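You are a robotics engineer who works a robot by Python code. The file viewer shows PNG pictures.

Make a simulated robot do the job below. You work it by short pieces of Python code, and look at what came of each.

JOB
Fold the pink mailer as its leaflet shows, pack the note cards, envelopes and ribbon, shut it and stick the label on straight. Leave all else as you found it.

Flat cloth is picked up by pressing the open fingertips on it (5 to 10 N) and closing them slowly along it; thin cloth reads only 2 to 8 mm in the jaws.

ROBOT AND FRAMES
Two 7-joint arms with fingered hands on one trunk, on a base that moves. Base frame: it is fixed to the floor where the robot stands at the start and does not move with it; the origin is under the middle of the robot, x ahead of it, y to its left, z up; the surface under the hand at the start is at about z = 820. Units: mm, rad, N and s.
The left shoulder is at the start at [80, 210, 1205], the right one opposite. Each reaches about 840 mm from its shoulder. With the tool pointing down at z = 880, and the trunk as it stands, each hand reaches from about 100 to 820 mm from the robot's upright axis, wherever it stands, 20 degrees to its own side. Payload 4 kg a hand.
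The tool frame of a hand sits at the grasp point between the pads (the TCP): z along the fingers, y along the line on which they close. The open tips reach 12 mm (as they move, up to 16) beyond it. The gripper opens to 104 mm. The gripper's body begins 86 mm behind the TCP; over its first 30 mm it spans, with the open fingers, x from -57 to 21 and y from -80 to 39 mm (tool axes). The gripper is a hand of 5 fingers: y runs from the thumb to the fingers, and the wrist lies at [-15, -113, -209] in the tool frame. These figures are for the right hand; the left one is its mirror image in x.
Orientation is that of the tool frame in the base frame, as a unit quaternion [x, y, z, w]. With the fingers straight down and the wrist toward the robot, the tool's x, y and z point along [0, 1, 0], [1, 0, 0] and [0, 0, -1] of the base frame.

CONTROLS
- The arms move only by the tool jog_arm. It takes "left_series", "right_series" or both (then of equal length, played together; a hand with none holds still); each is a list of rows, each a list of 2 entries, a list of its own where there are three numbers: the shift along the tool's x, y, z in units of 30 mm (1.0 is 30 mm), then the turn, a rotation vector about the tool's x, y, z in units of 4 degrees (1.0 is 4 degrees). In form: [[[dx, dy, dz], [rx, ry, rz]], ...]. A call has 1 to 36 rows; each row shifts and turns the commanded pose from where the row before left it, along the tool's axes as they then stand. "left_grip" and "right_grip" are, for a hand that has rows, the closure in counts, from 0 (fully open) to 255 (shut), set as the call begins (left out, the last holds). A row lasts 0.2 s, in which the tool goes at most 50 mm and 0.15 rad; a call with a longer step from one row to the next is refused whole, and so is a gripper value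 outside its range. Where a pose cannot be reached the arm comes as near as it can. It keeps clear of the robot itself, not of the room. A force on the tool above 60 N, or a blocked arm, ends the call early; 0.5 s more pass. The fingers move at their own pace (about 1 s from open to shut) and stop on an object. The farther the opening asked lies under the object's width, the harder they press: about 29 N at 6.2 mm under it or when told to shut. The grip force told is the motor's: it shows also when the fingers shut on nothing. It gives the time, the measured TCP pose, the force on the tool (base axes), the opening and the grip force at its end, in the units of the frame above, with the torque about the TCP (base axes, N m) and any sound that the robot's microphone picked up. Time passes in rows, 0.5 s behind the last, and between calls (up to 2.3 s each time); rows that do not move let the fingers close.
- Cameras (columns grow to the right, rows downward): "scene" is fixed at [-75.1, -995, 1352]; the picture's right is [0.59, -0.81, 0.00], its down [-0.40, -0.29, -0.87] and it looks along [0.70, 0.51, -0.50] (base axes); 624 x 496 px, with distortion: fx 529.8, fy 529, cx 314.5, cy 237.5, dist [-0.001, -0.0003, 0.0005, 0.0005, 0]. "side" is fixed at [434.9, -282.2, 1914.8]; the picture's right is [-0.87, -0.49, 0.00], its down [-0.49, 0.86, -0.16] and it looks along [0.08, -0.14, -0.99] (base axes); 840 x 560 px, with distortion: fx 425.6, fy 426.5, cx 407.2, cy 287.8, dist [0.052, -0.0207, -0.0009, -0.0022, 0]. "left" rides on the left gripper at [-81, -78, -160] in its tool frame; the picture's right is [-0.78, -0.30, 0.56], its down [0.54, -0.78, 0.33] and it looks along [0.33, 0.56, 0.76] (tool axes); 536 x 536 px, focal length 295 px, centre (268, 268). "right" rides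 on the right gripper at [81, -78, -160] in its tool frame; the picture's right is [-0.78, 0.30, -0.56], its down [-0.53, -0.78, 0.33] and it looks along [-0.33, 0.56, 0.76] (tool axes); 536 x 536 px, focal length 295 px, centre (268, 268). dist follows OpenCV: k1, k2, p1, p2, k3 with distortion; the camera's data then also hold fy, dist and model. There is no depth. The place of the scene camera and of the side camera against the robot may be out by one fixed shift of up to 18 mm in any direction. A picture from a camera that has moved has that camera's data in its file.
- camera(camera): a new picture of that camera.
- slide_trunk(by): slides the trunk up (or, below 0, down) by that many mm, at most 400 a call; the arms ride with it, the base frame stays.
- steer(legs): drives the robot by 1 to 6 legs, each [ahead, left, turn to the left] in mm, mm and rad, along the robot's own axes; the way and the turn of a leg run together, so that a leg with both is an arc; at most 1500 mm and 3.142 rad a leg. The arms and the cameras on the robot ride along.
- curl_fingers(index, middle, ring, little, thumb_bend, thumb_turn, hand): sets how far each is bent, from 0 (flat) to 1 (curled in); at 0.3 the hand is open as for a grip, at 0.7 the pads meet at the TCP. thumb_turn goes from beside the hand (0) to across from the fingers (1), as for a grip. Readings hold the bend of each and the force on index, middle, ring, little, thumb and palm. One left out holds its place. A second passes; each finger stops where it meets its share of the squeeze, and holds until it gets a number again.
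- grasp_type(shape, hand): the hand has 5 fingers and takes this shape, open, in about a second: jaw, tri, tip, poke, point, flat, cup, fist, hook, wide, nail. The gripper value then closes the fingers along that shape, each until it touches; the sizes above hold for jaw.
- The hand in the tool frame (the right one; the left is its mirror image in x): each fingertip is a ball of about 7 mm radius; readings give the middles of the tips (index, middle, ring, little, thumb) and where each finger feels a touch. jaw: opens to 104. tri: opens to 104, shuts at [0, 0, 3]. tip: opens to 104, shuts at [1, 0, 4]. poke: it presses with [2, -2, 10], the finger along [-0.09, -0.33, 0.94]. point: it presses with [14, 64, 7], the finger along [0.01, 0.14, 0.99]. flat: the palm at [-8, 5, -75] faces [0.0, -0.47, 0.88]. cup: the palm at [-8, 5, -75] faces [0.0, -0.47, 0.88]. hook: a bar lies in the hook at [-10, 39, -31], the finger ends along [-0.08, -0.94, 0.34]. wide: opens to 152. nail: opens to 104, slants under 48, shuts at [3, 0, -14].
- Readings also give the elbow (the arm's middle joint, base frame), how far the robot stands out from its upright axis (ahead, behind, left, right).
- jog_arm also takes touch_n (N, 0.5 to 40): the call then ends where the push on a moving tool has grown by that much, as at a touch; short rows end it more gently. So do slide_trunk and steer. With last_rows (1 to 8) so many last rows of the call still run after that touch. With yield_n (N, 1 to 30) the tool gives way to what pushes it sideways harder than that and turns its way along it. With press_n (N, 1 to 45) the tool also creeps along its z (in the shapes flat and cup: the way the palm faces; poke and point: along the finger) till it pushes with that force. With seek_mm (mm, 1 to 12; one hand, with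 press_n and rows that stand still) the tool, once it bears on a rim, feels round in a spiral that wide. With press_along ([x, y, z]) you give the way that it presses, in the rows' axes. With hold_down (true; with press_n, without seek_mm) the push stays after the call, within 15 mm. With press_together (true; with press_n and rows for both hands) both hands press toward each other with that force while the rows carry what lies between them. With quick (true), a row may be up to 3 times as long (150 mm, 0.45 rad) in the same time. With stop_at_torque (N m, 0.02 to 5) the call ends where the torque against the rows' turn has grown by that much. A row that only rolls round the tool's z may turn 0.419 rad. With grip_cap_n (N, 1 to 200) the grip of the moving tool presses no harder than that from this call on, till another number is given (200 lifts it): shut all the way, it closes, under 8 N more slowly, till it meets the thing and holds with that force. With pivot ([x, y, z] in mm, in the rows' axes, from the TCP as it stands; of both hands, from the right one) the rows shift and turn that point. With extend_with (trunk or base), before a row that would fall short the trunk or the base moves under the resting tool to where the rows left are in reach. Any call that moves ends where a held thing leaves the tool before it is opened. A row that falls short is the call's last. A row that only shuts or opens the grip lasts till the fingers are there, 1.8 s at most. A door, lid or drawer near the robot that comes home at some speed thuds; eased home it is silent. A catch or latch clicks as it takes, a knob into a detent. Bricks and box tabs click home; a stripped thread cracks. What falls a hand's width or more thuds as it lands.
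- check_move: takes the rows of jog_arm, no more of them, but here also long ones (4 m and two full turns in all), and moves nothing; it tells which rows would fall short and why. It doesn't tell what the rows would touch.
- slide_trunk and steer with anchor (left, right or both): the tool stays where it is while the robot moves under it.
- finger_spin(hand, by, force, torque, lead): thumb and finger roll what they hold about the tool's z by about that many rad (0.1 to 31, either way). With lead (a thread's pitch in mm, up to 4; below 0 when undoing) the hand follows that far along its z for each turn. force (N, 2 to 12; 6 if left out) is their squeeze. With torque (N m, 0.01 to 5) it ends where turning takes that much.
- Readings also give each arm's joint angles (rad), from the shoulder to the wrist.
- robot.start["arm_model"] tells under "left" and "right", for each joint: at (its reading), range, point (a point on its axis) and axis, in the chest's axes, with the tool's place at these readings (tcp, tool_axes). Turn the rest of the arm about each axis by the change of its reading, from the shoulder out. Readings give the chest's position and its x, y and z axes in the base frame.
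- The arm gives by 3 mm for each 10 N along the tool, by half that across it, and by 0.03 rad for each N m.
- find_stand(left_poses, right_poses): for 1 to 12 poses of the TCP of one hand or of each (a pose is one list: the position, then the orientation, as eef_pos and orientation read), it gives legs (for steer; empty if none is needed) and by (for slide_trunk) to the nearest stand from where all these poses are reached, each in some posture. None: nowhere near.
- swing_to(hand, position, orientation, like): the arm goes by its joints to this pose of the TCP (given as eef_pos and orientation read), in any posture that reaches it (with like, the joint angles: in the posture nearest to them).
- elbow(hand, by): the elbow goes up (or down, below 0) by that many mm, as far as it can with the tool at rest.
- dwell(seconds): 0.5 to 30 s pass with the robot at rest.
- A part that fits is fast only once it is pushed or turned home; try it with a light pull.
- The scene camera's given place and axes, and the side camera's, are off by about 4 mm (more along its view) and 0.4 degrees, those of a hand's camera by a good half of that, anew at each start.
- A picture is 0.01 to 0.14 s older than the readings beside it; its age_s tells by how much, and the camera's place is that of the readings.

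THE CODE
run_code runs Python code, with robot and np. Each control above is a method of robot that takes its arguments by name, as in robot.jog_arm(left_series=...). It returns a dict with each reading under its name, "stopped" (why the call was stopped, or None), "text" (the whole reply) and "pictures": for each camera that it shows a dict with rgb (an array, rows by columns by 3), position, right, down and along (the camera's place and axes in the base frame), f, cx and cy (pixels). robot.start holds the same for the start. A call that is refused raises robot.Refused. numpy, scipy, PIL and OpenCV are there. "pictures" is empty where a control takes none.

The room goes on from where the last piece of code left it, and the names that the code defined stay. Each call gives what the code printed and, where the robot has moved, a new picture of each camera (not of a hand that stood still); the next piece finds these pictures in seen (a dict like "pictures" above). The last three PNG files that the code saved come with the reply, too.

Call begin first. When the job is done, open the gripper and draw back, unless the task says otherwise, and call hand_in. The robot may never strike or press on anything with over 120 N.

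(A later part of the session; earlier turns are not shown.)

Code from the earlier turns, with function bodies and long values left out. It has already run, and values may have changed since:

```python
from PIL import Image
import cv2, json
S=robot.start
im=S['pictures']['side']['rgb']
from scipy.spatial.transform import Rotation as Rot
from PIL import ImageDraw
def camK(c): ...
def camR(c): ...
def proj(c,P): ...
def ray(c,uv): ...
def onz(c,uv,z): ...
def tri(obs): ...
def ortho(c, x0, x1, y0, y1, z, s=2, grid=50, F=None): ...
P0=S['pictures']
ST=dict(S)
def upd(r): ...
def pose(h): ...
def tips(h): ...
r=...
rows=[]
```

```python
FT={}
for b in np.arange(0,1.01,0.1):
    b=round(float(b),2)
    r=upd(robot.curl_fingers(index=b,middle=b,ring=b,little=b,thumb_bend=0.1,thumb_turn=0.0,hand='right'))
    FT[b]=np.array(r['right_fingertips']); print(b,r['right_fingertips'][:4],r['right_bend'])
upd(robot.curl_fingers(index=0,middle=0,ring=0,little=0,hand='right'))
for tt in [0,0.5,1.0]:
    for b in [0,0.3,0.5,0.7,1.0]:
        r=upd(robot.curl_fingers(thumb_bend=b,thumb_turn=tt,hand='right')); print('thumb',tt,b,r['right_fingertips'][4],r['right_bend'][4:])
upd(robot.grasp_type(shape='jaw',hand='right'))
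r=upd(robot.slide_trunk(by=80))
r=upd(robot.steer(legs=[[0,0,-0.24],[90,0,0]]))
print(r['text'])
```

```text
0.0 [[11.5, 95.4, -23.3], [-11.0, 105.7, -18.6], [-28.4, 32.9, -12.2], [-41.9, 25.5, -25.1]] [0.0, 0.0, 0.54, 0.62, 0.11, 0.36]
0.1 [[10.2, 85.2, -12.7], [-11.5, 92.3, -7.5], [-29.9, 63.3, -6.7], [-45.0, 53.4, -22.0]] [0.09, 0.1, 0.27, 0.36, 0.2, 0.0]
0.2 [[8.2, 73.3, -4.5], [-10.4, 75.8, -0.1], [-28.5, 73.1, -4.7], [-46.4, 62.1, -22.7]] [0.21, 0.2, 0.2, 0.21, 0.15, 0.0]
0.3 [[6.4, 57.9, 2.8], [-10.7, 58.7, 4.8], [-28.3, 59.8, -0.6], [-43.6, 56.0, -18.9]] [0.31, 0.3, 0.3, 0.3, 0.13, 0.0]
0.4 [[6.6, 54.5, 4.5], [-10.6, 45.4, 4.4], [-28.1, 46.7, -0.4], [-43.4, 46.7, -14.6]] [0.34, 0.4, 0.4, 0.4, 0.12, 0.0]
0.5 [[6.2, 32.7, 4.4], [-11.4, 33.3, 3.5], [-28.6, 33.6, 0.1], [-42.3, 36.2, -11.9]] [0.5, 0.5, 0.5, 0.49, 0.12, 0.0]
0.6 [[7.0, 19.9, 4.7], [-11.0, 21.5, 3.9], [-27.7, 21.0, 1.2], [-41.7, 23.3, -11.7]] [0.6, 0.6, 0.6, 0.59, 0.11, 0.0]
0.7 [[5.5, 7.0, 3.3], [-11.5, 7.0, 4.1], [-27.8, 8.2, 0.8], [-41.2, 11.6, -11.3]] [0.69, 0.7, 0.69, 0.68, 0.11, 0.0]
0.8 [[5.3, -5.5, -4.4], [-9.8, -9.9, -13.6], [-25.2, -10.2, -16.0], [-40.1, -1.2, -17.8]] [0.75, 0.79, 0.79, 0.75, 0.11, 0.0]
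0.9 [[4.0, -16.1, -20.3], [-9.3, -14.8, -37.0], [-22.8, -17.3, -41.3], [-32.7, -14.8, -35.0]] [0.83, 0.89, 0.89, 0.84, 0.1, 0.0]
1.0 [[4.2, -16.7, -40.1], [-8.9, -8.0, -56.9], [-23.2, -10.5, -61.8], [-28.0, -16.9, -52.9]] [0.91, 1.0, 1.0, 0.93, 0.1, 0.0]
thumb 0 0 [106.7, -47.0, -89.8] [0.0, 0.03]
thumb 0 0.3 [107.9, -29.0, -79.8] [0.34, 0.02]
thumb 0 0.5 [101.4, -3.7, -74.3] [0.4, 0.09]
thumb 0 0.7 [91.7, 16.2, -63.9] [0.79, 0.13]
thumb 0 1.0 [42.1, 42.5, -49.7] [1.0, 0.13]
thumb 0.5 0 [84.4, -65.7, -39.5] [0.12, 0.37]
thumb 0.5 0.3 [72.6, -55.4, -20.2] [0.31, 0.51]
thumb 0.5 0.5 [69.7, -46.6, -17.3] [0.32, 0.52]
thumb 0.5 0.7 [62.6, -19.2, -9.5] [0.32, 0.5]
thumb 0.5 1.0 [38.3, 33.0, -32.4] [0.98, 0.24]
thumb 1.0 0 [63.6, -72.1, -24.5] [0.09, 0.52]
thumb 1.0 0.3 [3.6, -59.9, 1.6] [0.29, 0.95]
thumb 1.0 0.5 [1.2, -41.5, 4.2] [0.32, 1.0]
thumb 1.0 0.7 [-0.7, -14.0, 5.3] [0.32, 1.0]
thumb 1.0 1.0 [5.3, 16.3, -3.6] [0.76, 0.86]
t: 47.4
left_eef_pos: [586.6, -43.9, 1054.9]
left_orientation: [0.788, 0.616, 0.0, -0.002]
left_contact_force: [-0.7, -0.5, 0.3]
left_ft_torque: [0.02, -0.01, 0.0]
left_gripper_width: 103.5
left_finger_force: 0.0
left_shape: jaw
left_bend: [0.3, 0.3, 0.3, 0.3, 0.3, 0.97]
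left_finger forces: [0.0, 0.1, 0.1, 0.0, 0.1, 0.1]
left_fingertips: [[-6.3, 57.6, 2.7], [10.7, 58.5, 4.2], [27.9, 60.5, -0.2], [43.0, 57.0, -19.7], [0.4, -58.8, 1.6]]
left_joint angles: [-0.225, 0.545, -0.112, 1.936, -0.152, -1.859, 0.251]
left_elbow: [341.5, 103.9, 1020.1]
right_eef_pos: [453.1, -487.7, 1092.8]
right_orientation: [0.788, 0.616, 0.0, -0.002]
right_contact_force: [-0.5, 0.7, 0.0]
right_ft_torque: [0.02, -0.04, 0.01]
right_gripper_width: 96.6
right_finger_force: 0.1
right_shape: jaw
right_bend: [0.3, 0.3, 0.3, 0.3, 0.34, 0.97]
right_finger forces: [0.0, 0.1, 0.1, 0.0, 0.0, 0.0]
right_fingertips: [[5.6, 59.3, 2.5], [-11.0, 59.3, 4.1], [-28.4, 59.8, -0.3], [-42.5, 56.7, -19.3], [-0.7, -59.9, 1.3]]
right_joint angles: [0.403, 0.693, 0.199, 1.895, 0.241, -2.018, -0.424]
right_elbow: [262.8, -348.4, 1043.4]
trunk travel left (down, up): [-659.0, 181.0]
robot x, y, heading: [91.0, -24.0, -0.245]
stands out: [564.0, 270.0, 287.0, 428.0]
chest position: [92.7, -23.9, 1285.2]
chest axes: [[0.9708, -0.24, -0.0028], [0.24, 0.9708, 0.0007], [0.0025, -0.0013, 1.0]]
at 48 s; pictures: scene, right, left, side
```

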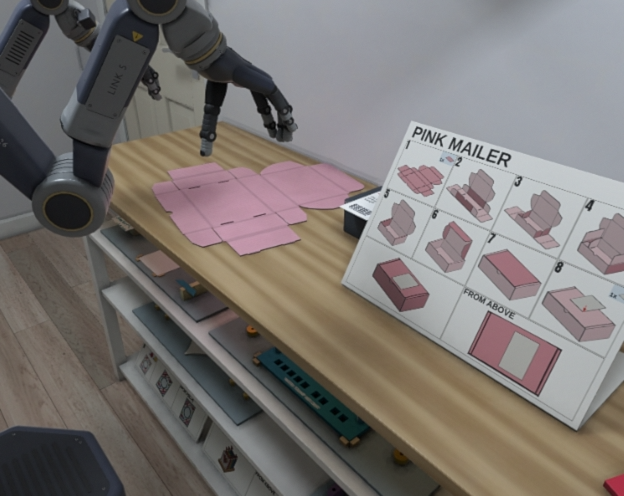

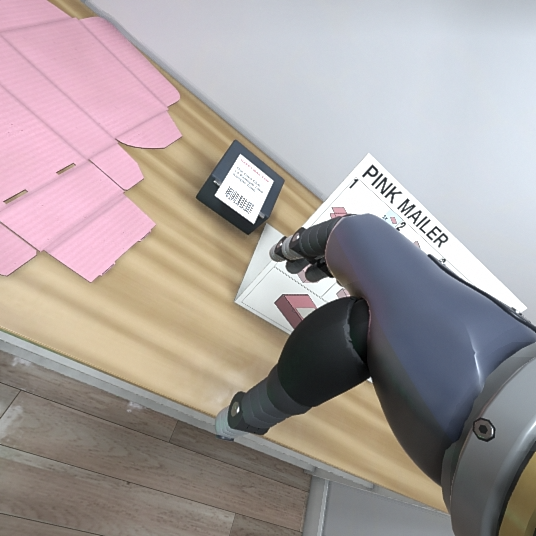

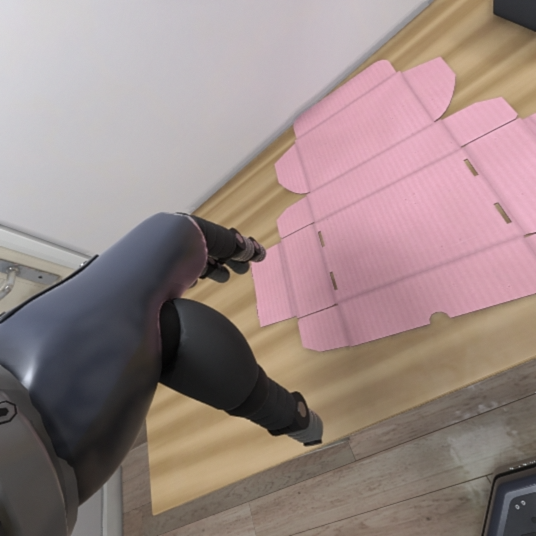

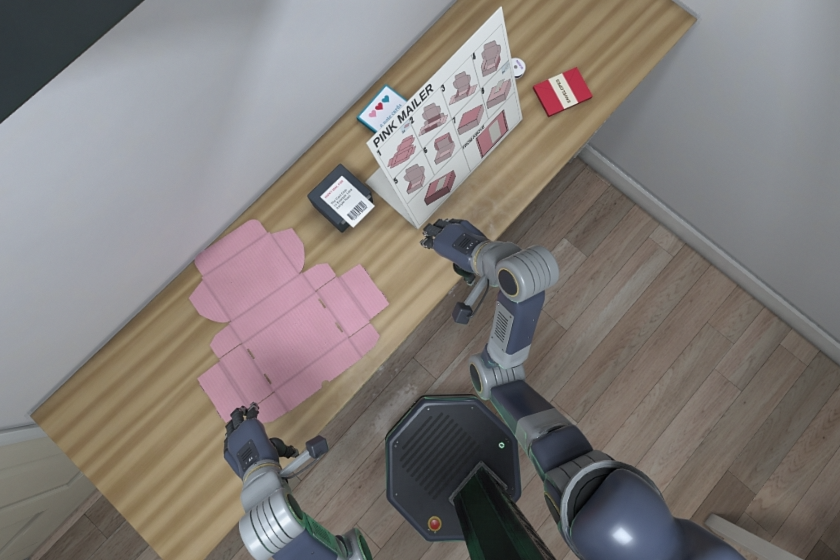

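```python
TH=-0.239
RT=Rot.from_euler('z',TH).as_matrix(); OT=RT@np.array([521.,0,0])+np.array([0,0,820.])
def toT(p): return (np.array(p,float)-OT)@RT
def toB(p): return np.array(p,float)@RT.T+OT
def camT(c):
    d=dict(c); d['position']=toT(c['position'])
    for k in('right','down','along'): d[k]=np.array(c[k])@RT
    return d
def pose(h):
    return toT(ST[h+'_eef_pos']), RT.T@Rot.from_quat(ST[h+'_orientation']).as_matrix()
def force(h): return np.array(ST[h+'_contact_force'])@RT
R0=np.array([[0,1,0],[1,0,0],[0,0,-1.]])
def ori(yaw=0,pitch=0,roll=0):
    return Rot.from_euler('ZYX',[yaw,-pitch,roll],degrees=True).as_matrix()@R0
def ypr(R):
    a=Rot.from_matrix(R@R0.T).as_euler('ZYX',degrees=True); return np.array([a[0],-a[1],a[2]])
def interp(a,b,n):
    rv=Rot.from_matrix(a[1].T@b[1]).as_rotvec()
    return [(a[0]+(b[0]-a[0])*k/n, a[1]@Rot.from_rotvec(rv*k/n).as_matrix()) for k in range(1,n+1)]
def nsteps(a,b,step,rstep):
    return max(1,int(np.ceil(max(np.linalg.norm(b[0]-a[0])/step,Rot.from_matrix(a[1].T@b[1]).magnitude()/rstep)-1e-6)))
def torows(a,ps):
    rows=[]
    for b in ps:
        rows.append([(a[1].T@(b[0]-a[0])/30).tolist(),(Rot.from_matrix(a[1].T@b[1]).as_rotvec()/np.radians(4)).tolist()]); a=b
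    return rows
def plan(L=None,R=None,step=25,rstep=0.1,start=None):
    W={h:w for h,w in(('left',L),('right',R)) if w is not None}
    for h in W:
        if isinstance(W[h],tuple): W[h]=[W[h]]
    cur={h:(start or {}).get(h) or pose(h) for h in W}; st=dict(cur); out={h:[] for h in W}
    for i in range(max(len(w) for w in W.values())):
        tg={}
        for h in W:
            t=W[h][min(i,len(W[h])-1)]; tg[h]=(cur[h][0] if t[0] is None else np.array(t[0],float), cur[h][1] if t[1] is None else t[1])
        n=max(nsteps(cur[h],tg[h],step,rstep) for h in W)
        for h in W: out[h]+=interp(cur[h],tg[h],n); cur[h]=tg[h]
    return {h:torows(st[h],out[h]) for h in W},cur
def rep(r=None,hs=('left','right')):
    for h in hs:
        p,R=pose(h); print(' ',h,'p',p.round(1),'ypr',ypr(R).round(1),'F',force(h).round(1),'w',ST[h+'_gripper_width'],'ff',ST[h+'_finger forces'])
    if r is not None:
        if r['stopped']: print('  STOPPED:',r['stopped'])
        ex=[l for l in r['text'].split('\n') if not(l.startswith(('left_','right_','t:','trunk travel','robot x','stands out','chest ')))]
        if ex: print('  ',ex)
def mv(L=None,R=None,step=25,rstep=0.1,hold=0,quiet=False,start=None,**kw):
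    rows,end=plan(L,R,step,rstep,start)
    for h in rows: rows[h]+=[[[0,0,0],[0,0,0]]]*hold
    n=len(next(iter(rows.values())))
    for i in range(0,n,36):
        r=upd(robot.jog_arm(**{h+'_series':rows[h][i:i+36] for h in rows},**kw))
        if r['stopped']: break
    if not quiet or r['stopped']: rep(r,tuple(rows))
    return r
def chk(L=None,R=None,start=None):
    rows,end=plan(L,R,400,1.0,start)
    r=robot.check_move(**{h+'_series':rows[h] for h in rows}); print(r['text']); return r
def cam(n): return camT(robot.camera(camera=n)['pictures'][n])
def zoom(c,u0,v0,u1,v1,s=4):
    return Image.fromarray(c['rgb'][v0:v1,u0:u1]).resize(((u1-u0)*s,(v1-v0)*s),Image.LANCZOS)
rep()
# leaflet corners
sc=camT(P0['scene']); sd=camT(P0['side'])
for nm,a,b in [('TL',(330+325/4,110+43/4),(290+306/4,572/4)),('BL',(330+47/4,110+692/4),(290+512/4,914/4)),('BR',(330+988/4,110+1283/4),(290+930/4,478/4))]:
    print(nm,tri([(sc,np.array(a)-.5),(sd,np.array(b)-.5)]))
TL,BL,BR=[tri([(sc,np.array(a)-.5),(sd,np.array(b)-.5)])[0] for a,b in [((330+325/4,110+43/4),(290+306/4,572/4)),((330+47/4,110+692/4),(290+512/4,914/4)),((330+988/4,110+1283/4),(290+930/4,478/4))]]
eu=(TL-BL);Hh=np.linalg.norm(eu);eu/=Hh;ev=(BL-BR);Ww=np.linalg.norm(ev);ev/=Ww
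print(Hh,Ww,eu@ev)
F=lambda P: BR+P[:,:1]*eu+P[:,1:2]*ev
ortho(sc,0,Hh,0,Ww,0,s=3,grid=0,F=F).save('a.png')
ortho(camT(seen['left']),-30,560,-320,320,2,s=2).save('b.png')
```

```text
left p [ 59.3  96.2 234.9] ypr [-0.3 -0.2  0.1] F [-0.6 -0.7  0.3] w 103.5 ff [0.0, 0.1, 0.1, 0.0, 0.1, 0.1]
  right p [  34.7 -366.6  272.8] ypr [-0.3 -0.2  0.1] F [-0.7  0.6  0. ] w 96.6 ff [0.0, 0.1, 0.1, 0.0, 0.0, 0.0]
TL (array([ 326.84, -430.26,  265.76]), [8.09151597348057, 8.09151597348055])
BL (array([ 175.06, -434.5 ,    5.94]), [8.160225415770899, 8.160225415770876])
BR (array([ 177.31, -853.99,    8.18]), [6.711882529181351, 6.7118825291814135])
300.9357364711949 419.5069916829604 0.006767136044353032
at 48 s; pictures: a.png, b.png
```

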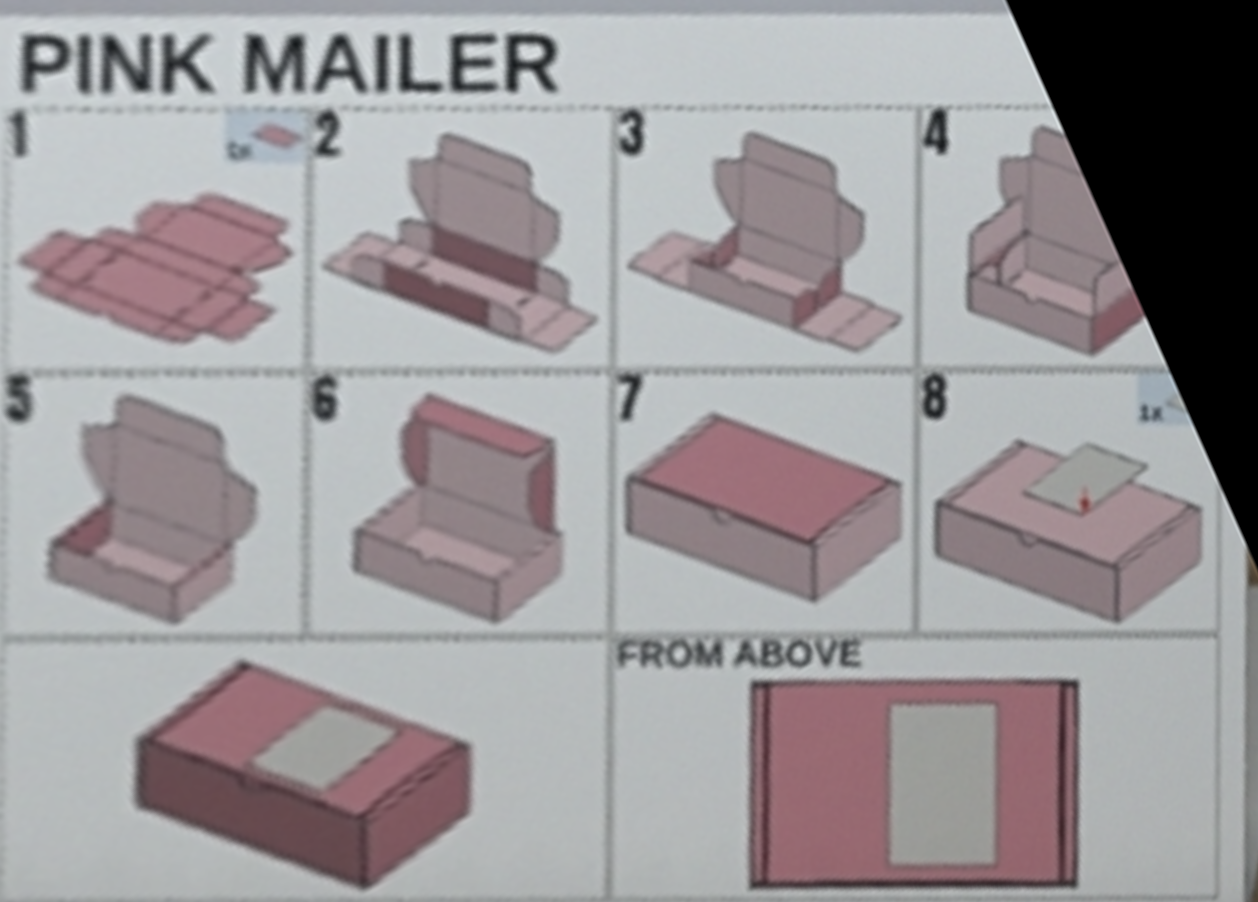

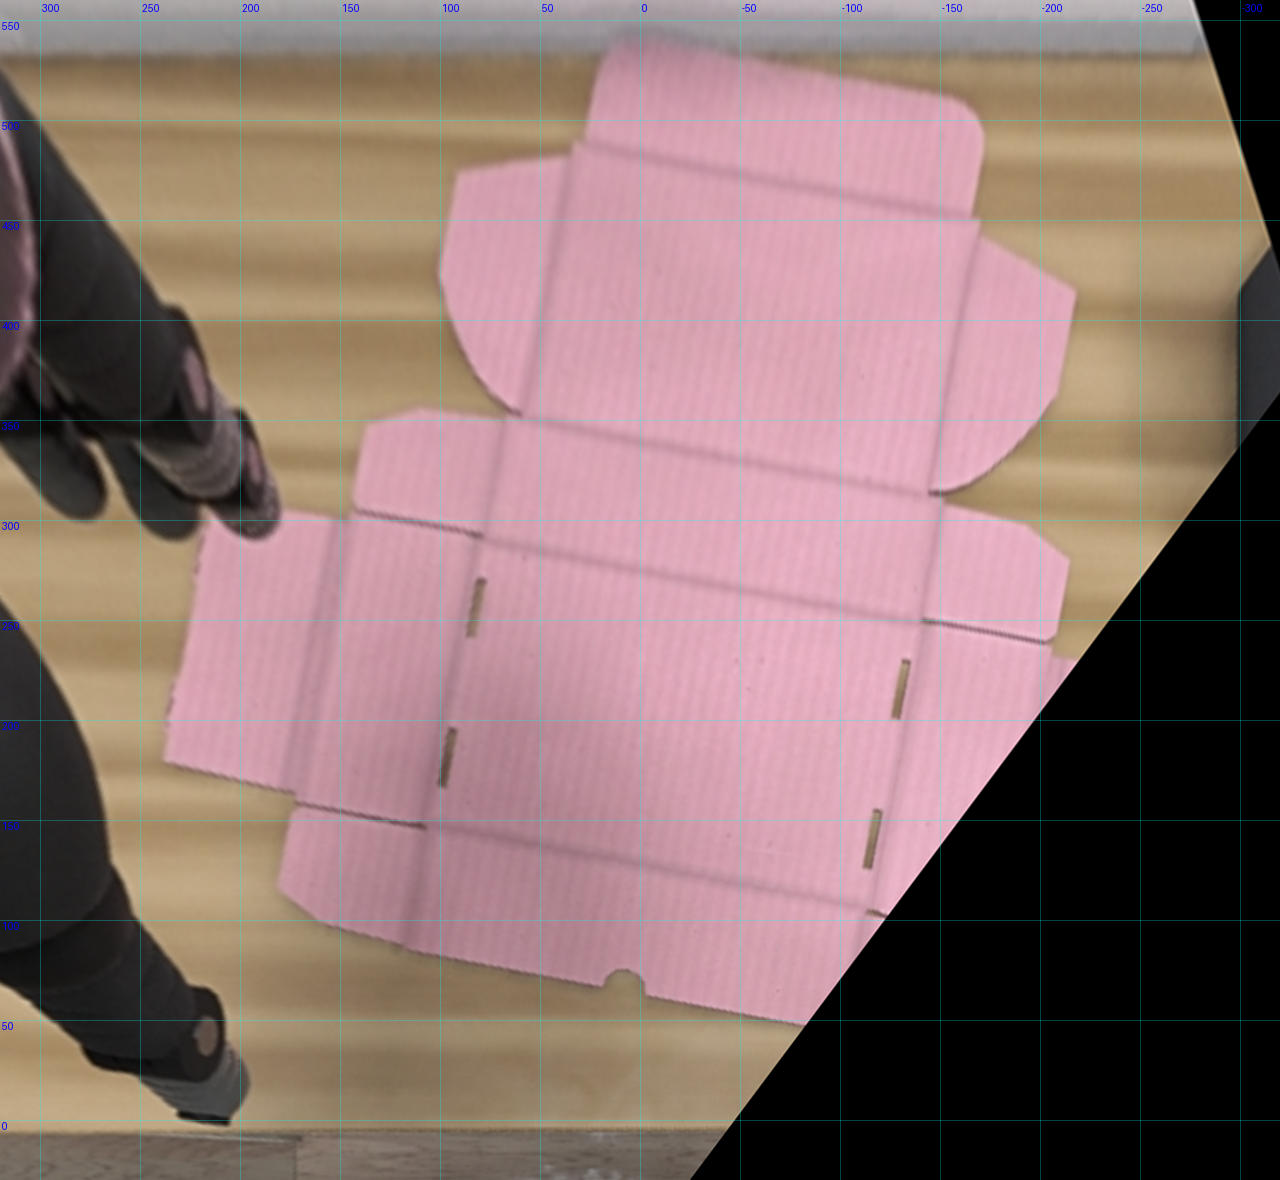

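```python
AM=S['arm_model']
def fk(h,q):
    m=AM[h]; Rm=np.eye(3); t=np.zeros(3); pts=[]
    for i in range(7):
        a=np.array(m['axis'][i]);a/=np.linalg.norm(a);p=np.array(m['point'][i])
        pts.append(Rm@p+t)
        Ri=Rot.from_rotvec(a*(q[i]-m['at'][i])).as_matrix()
        t=t+Rm@(p-Ri@p); Rm=Rm@Ri
    Rc=RT.T@np.array(ST['chest axes']).T; pc=toT(ST['chest position'])
    return pc+Rc@(Rm@np.array(m['tcp'])+t), Rc@Rm@np.array(m['tool_axes']).T, np.array(pts)@Rc.T+pc
for h in('left','right'):
    p,R,pts=fk(h,ST[h+'_joint angles']); print(h,p,pose(h)[0],ypr(R)); print(pts)
upd(robot.grasp_type(shape='poke',hand='left'));upd(robot.grasp_type(shape='poke',hand='right'))
mv(L=([60,240,50],ori(0,15)),R=([60,-300,50],ori(0,15)))
for h,k in(('left','L'),('right','R')):
    p,R=pose(h)
    mv(**{k:(p+[0,0,-28],R)},quiet=True)
    p,R=pose(h)
    r=mv(**{k:(p+[0,0,-25],R)},step=1.5,touch_n=3)
    print(tips(h)[0],ST[h+'_fingertips'][0])
    r=upd(robot.dwell(seconds=0.5)); rep(r,(h,)); print(tips(h)[0],ST[h+'_fingertips'][0])
print(r['text'])
```

```text
left [ 57.15  97.61 237.44] [ 59.32  96.21 234.9 ] [-0.09  0.06  0.03]
[[-347.48  209.32  535.23]
 [-347.57  209.27  465.23]
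 [-302.15  198.78  388.28]
 [-212.15  180.07  198.37]
 [-172.67  161.41  286.22]
 [ -56.54  112.63  446.59]
 [ -14.29  112.63  390.77]]
right [  31.69 -366.38  274.77] [  34.67 -366.57  272.8 ] [-0.23 -0.08  0.12]
[[-348.89 -210.69  535.24]
 [-348.98 -210.74  465.24]
 [-296.13 -233.48  396.06]
 [-185.26 -276.9   221.89]
 [-162.25 -304.95  312.99]
 [ -81.52 -381.34  484.12]
 [ -39.5  -381.39  428.11]]
  left p [ 58.1 242.1  49.6] ypr [ 0.4 15.  -0.1] F [ 0.  -0.6 -0.4] w 0.1 ff [0.1, 0.0, 0.1, 0.0, 0.0, 0.0]
  right p [  59.4 -300.8   50.4] ypr [-0.2 14.7 -0. ] F [ 0.4 -0.4  0.5] w 0.0 ff [0.1, 0.0, 0.0, 0.0, 0.1, 0.1]
   ["left joints allow a turn about the tool's z of: [3.84, -3.84]", "right joints allow a turn about the tool's z of: [3.84, -3.491]"]
  left p [ 59.1 241.4   9.5] ypr [ 0.4 15.  -0.1] F [-0.4 -0.6  0.5] w 0.1 ff [0.6, 0.0, 0.1, 0.0, 0.2, 0.0]
  STOPPED: stopped in row 12 (left hand): the force on the tool changed by as much as was asked; the commanded pose now lies on the row's line, as far along as the tool got
   ["left joints allow a turn about the tool's z of: [3.84, -3.84]", "stopped in row 12 (left hand): the force on the tool changed by as much as was asked; the commanded pose now lies on the row's line, as far along as the tool got"]
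[ 60.54 239.1    6.67] [-2.3, 0.6, 3.1]
  left p [ 59.4 241.4   9.2] ypr [ 0.3 15.  -0.1] F [0.5 0.1 0.1] w 0.1 ff [0.2, 0.1, 0.0, 0.0, 0.0, 0.0]
[ 58.64 238.14   6.53] [-3.2, -1.4, 2.4]
  right p [  58.5 -300.5    9.4] ypr [-0.2 14.7 -0. ] F [-1.   0.5  1.2] w 0.0 ff [2.1, 0.0, 0.0, 0.0, 0.1, 0.1]
  STOPPED: stopped in row 13 (right hand): the force on the tool changed by as much as was asked; the commanded pose now lies on the row's line, as far along as the tool got
   ["right joints allow a turn about the tool's z of: [3.665, -2.967]", "stopped in row 13 (right hand): the force on the tool changed by as much as was asked; the commanded pose now lies on the row's line, as far along as the tool got"]
[  59.87 -298.76    6.55] [1.7, 0.6, 3.1]
  right p [  58.7 -300.4    9. ] ypr [-0.2 14.7 -0. ] F [0.1 0.4 0.5] w 0.0 ff [0.6, 0.0, 0.0, 0.0, 0.0, 0.0]
[  58.04 -297.3     6.03] [3.1, -1.4, 2.7]
t: 65.7
left_eef_pos: [619.7, 95.4, 830.1]
left_orientation: [0.778, 0.614, 0.08, 0.103]
left_contact_force: [-0.1, -0.1, 1.8]
left_mean force: [-0.14, 0.53, 1.67]
left_ft_torque: [-0.01, -0.02, 0.0]
left_gripper_width: 0.1
left_finger_force: 0.2
left_shape: poke
left_bend: [0.71, 0.93, 0.95, 0.96, 1.0, 1.0]
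left_finger forces: [1.6, 0.0, 0.0, 0.1, 0.0, 0.0]
left_fingertips: [[-1.9, 0.9, 2.9], [8.5, -4.1, -47.5], [25.2, -7.0, -54.8], [38.1, -9.0, -61.3], [-6.0, -2.9, -41.0]]
left_touch: [[-4.8, 3.3, 11.4], -, -, -, -]
left_joint angles: [0.07, -0.115, 0.108, 1.665, 0.234, -0.658, -0.279]
left_elbow: [163.0, 170.0, 990.4]
right_eef_pos: [492.1, -429.1, 829.0]
right_orientation: [0.781, 0.611, 0.079, 0.101]
right_contact_force: [0.2, 0.4, 0.5]
right_mean force: [-0.22, 0.23, 1.41]
right_ft_torque: [0.03, 0.0, 0.0]
right_gripper_width: 0.0
right_finger_force: 0.1
right_shape: poke
right_bend: [0.71, 0.93, 0.95, 0.96, 1.0, 1.0]
right_finger forces: [0.6, 0.0, 0.0, 0.0, 0.0, 0.0]
right_fingertips: [[3.1, -1.4, 2.7], [-8.3, -4.1, -47.6], [-25.0, -7.2, -55.4], [-36.8, -7.7, -60.5], [5.3, -2.9, -40.6]]
right_touch: [[4.0, 0.4, 8.9], -, -, -, -]
right_joint angles: [0.223, -0.047, 0.173, 1.609, 0.469, -0.75, -0.6]
right_elbow: [91.0, -227.1, 986.1]
trunk travel left (down, up): [-660.0, 180.0]
robot x, y, heading: [90.9, -24.0, -0.245]
stands out: [524.0, 270.0, 305.0, 366.0]
chest position: [91.8, -22.8, 1285.1]
chest axes: [[0.9708, -0.2401, -0.0012], [0.2401, 0.9708, 0.0002], [0.0012, -0.0005, 1.0]]
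at 66 s; pictures: scene, right, left, side
```

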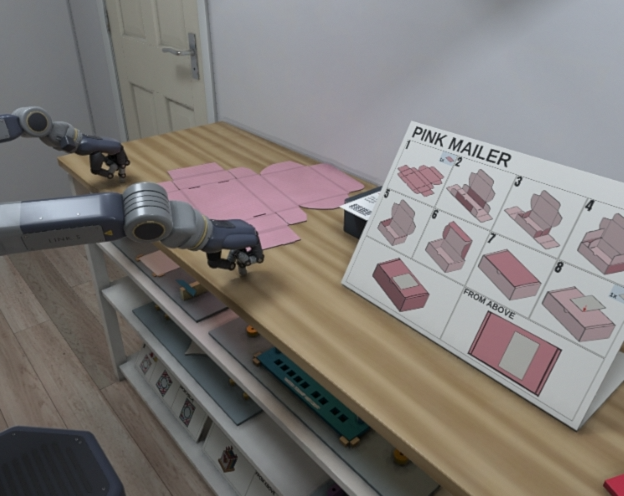

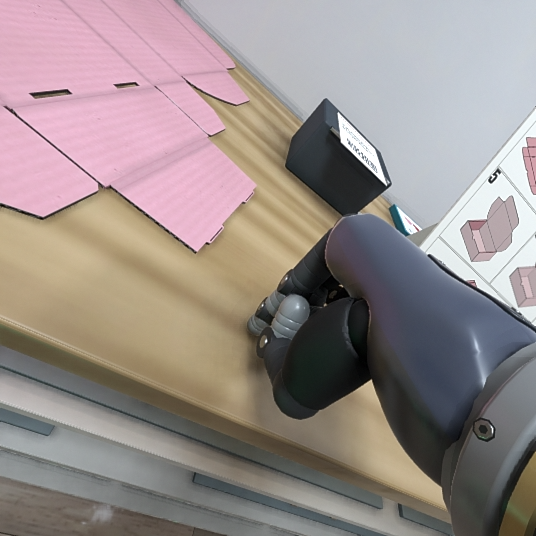

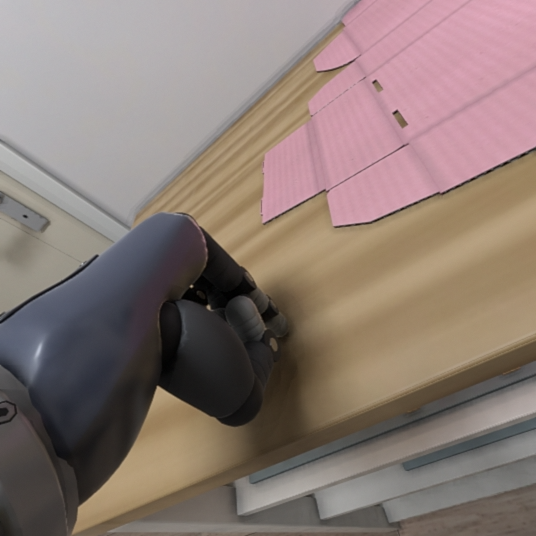

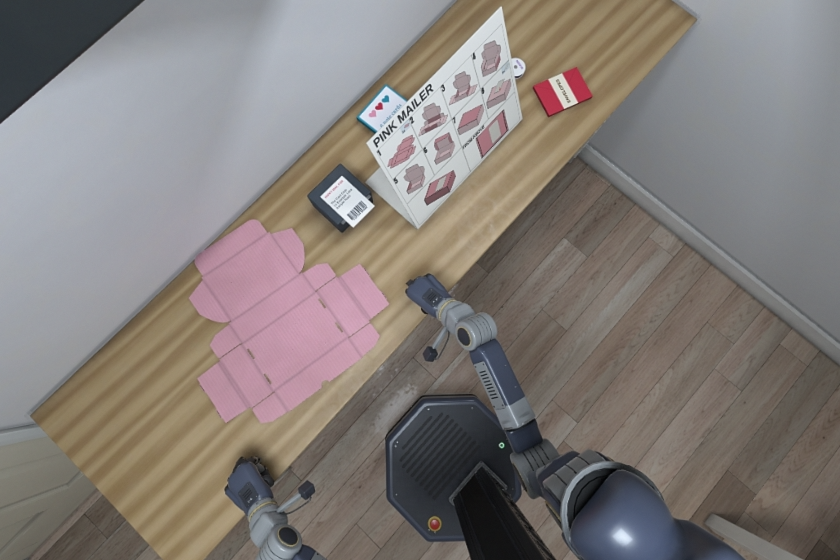

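```python
CAL={'left':[camT(seen['left']),camT(P0['left'])],'right':[camT(seen['right']),camT(P0['right'])]}
mv(L=([60,240,80],ori(0,15)),R=([60,-300,80],ori(0,15)),quiet=True)
for (pl,yl,tl),(pr,yr,tr) in [(([150,170,120],-10,0),([120,-200,120],10,0)),(([230,150,170],-40,0),([200,-170,170],40,0)),(([150,140,100],15,-10),([150,-150,100],-15,-10)),(([250,130,200],20,-10),([250,-150,200],-20,-10))]:
    mv(L=(pl,ori(yl,tl)),R=(pr,ori(yr,tr)),hold=2)
    CAL['left'].append(cam('left'));CAL['right'].append(cam('right'))
Image.fromarray(np.vstack([np.hstack([c['rgb'] for c in CAL[h][2:]]) for h in('left','right')])).save('a.png')
```

```text
left p [147.6 168.4 120.6] ypr [-10.    0.1   0.1] F [1.1 1.2 0.4] w 0.1 ff [0.1, 0.0, 0.0, 0.1, 0.0, 0.0]
  right p [ 118.3 -199.5  120.3] ypr [10.2  0.2 -0.2] F [-0.  -0.2 -0.7] w 0.0 ff [0.0, 0.1, 0.0, 0.0, 0.0, 0.0]
   ["left joints allow a turn about the tool's z of: [2.094, -2.618]", "right joints allow a turn about the tool's z of: [3.142, -2.793]"]
  left p [228.3 149.7 169.2] ypr [-40.2  -0.1   0.1] F [-0.1 -1.2 -0.2] w 0.1 ff [0.0, 0.0, 0.1, 0.0, 0.0, 0.0]
  right p [ 200.8 -172.5  172. ] ypr [40.1  0.2 -0. ] F [-0.2 -0.  -0.3] w 0.0 ff [0.0, 0.0, 0.1, 0.0, 0.1, 0.0]
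   ["left joints allow a turn about the tool's z of: [0.873, -2.269]", "right joints allow a turn about the tool's z of: [2.618, -1.047]"]
  left p [150.5 139.9 101. ] ypr [14.9 -9.7 -0.1] F [ 0.4 -0.3 -0.7] w 0.1 ff [0.0, 0.0, 0.1, 0.0, 0.0, 0.0]
  right p [ 147.8 -148.2   99.7] ypr [-14.8 -10.    0.3] F [0.9 0.1 1. ] w 0.0 ff [0.0, 0.1, 0.1, 0.0, 0.1, 0.0]
   ["left joints allow a turn about the tool's z of: [1.92, -1.571]", "right joints allow a turn about the tool's z of: [1.571, -2.094]"]
  left p [250.4 130.2 199. ] ypr [ 19.9 -10.3  -0.2] F [ 0.8  0.4 -0.5] w 0.1 ff [0.0, 0.0, 0.1, 0.0, 0.0, 0.0]
  right p [ 249.4 -149.   199.7] ypr [-20.   -9.9  -0.3] F [ 0.8  0.6 -0.3] w 0.0 ff [0.0, 0.1, 0.0, 0.1, 0.0, 0.0]
   ["left joints allow a turn about the tool's z of: [1.396, -0.698]", "right joints allow a turn about the tool's z of: [0.698, -1.396]"]
at 76 s; pictures: scene, right, left, side
```

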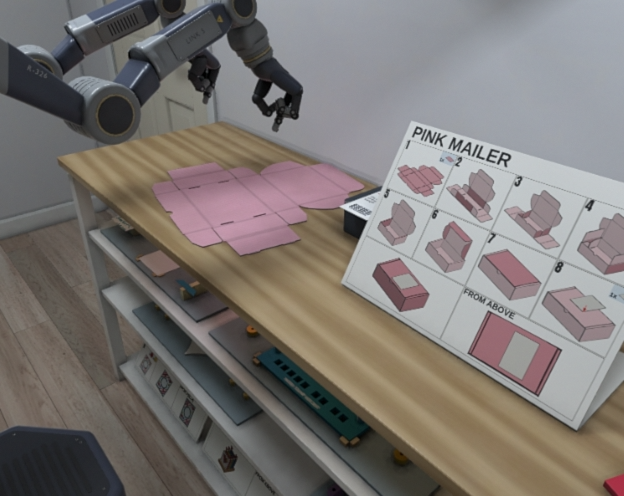

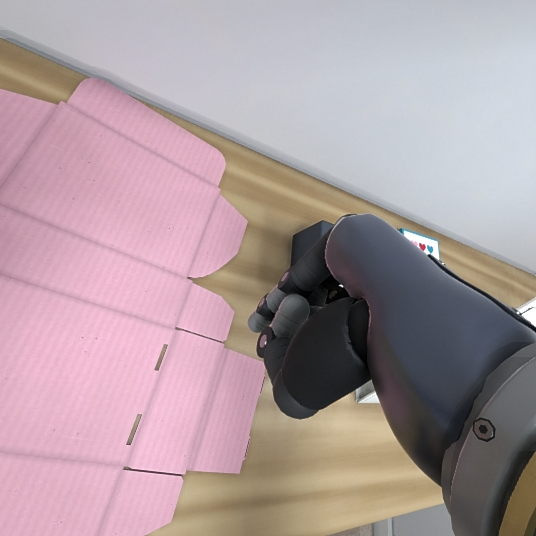

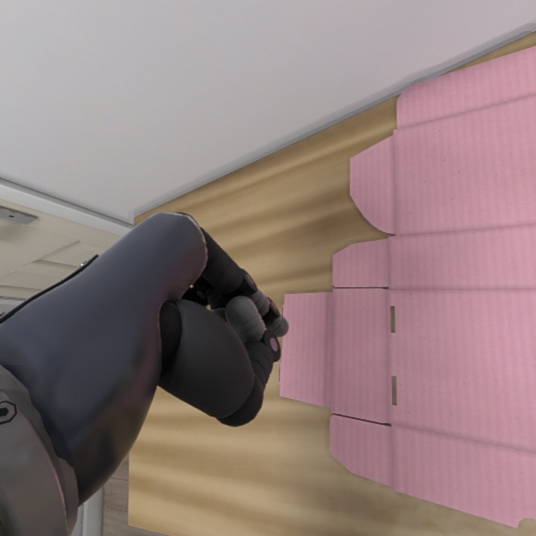

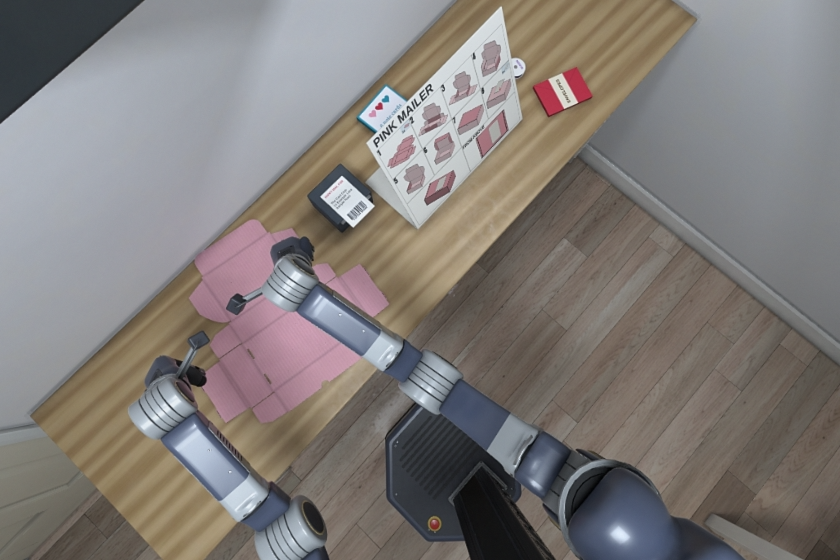

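```python
def BF(b):
    Rz=Rot.from_euler('z',b[2],degrees=True).as_matrix(); o=np.array([b[0],b[1],0.])
    return lambda P: np.array(P,float)@Rz.T+o
B=[198,-17,-10.6]
ortho(CAL['right'][5],-150,350,-270,130,3,s=3,grid=20,F=BF(B)).save('a.png')
ortho(CAL['left'][5],-150,350,-130,270,3,s=3,grid=20,F=BF(B)).save('b.png')
Image.fromarray(np.vstack([np.hstack([c['rgb'] for c in CAL[h][2:5]]) for h in('left','right')])).save('c.png')
```

```text
at 76 s; pictures: a.png, b.png, c.png
```

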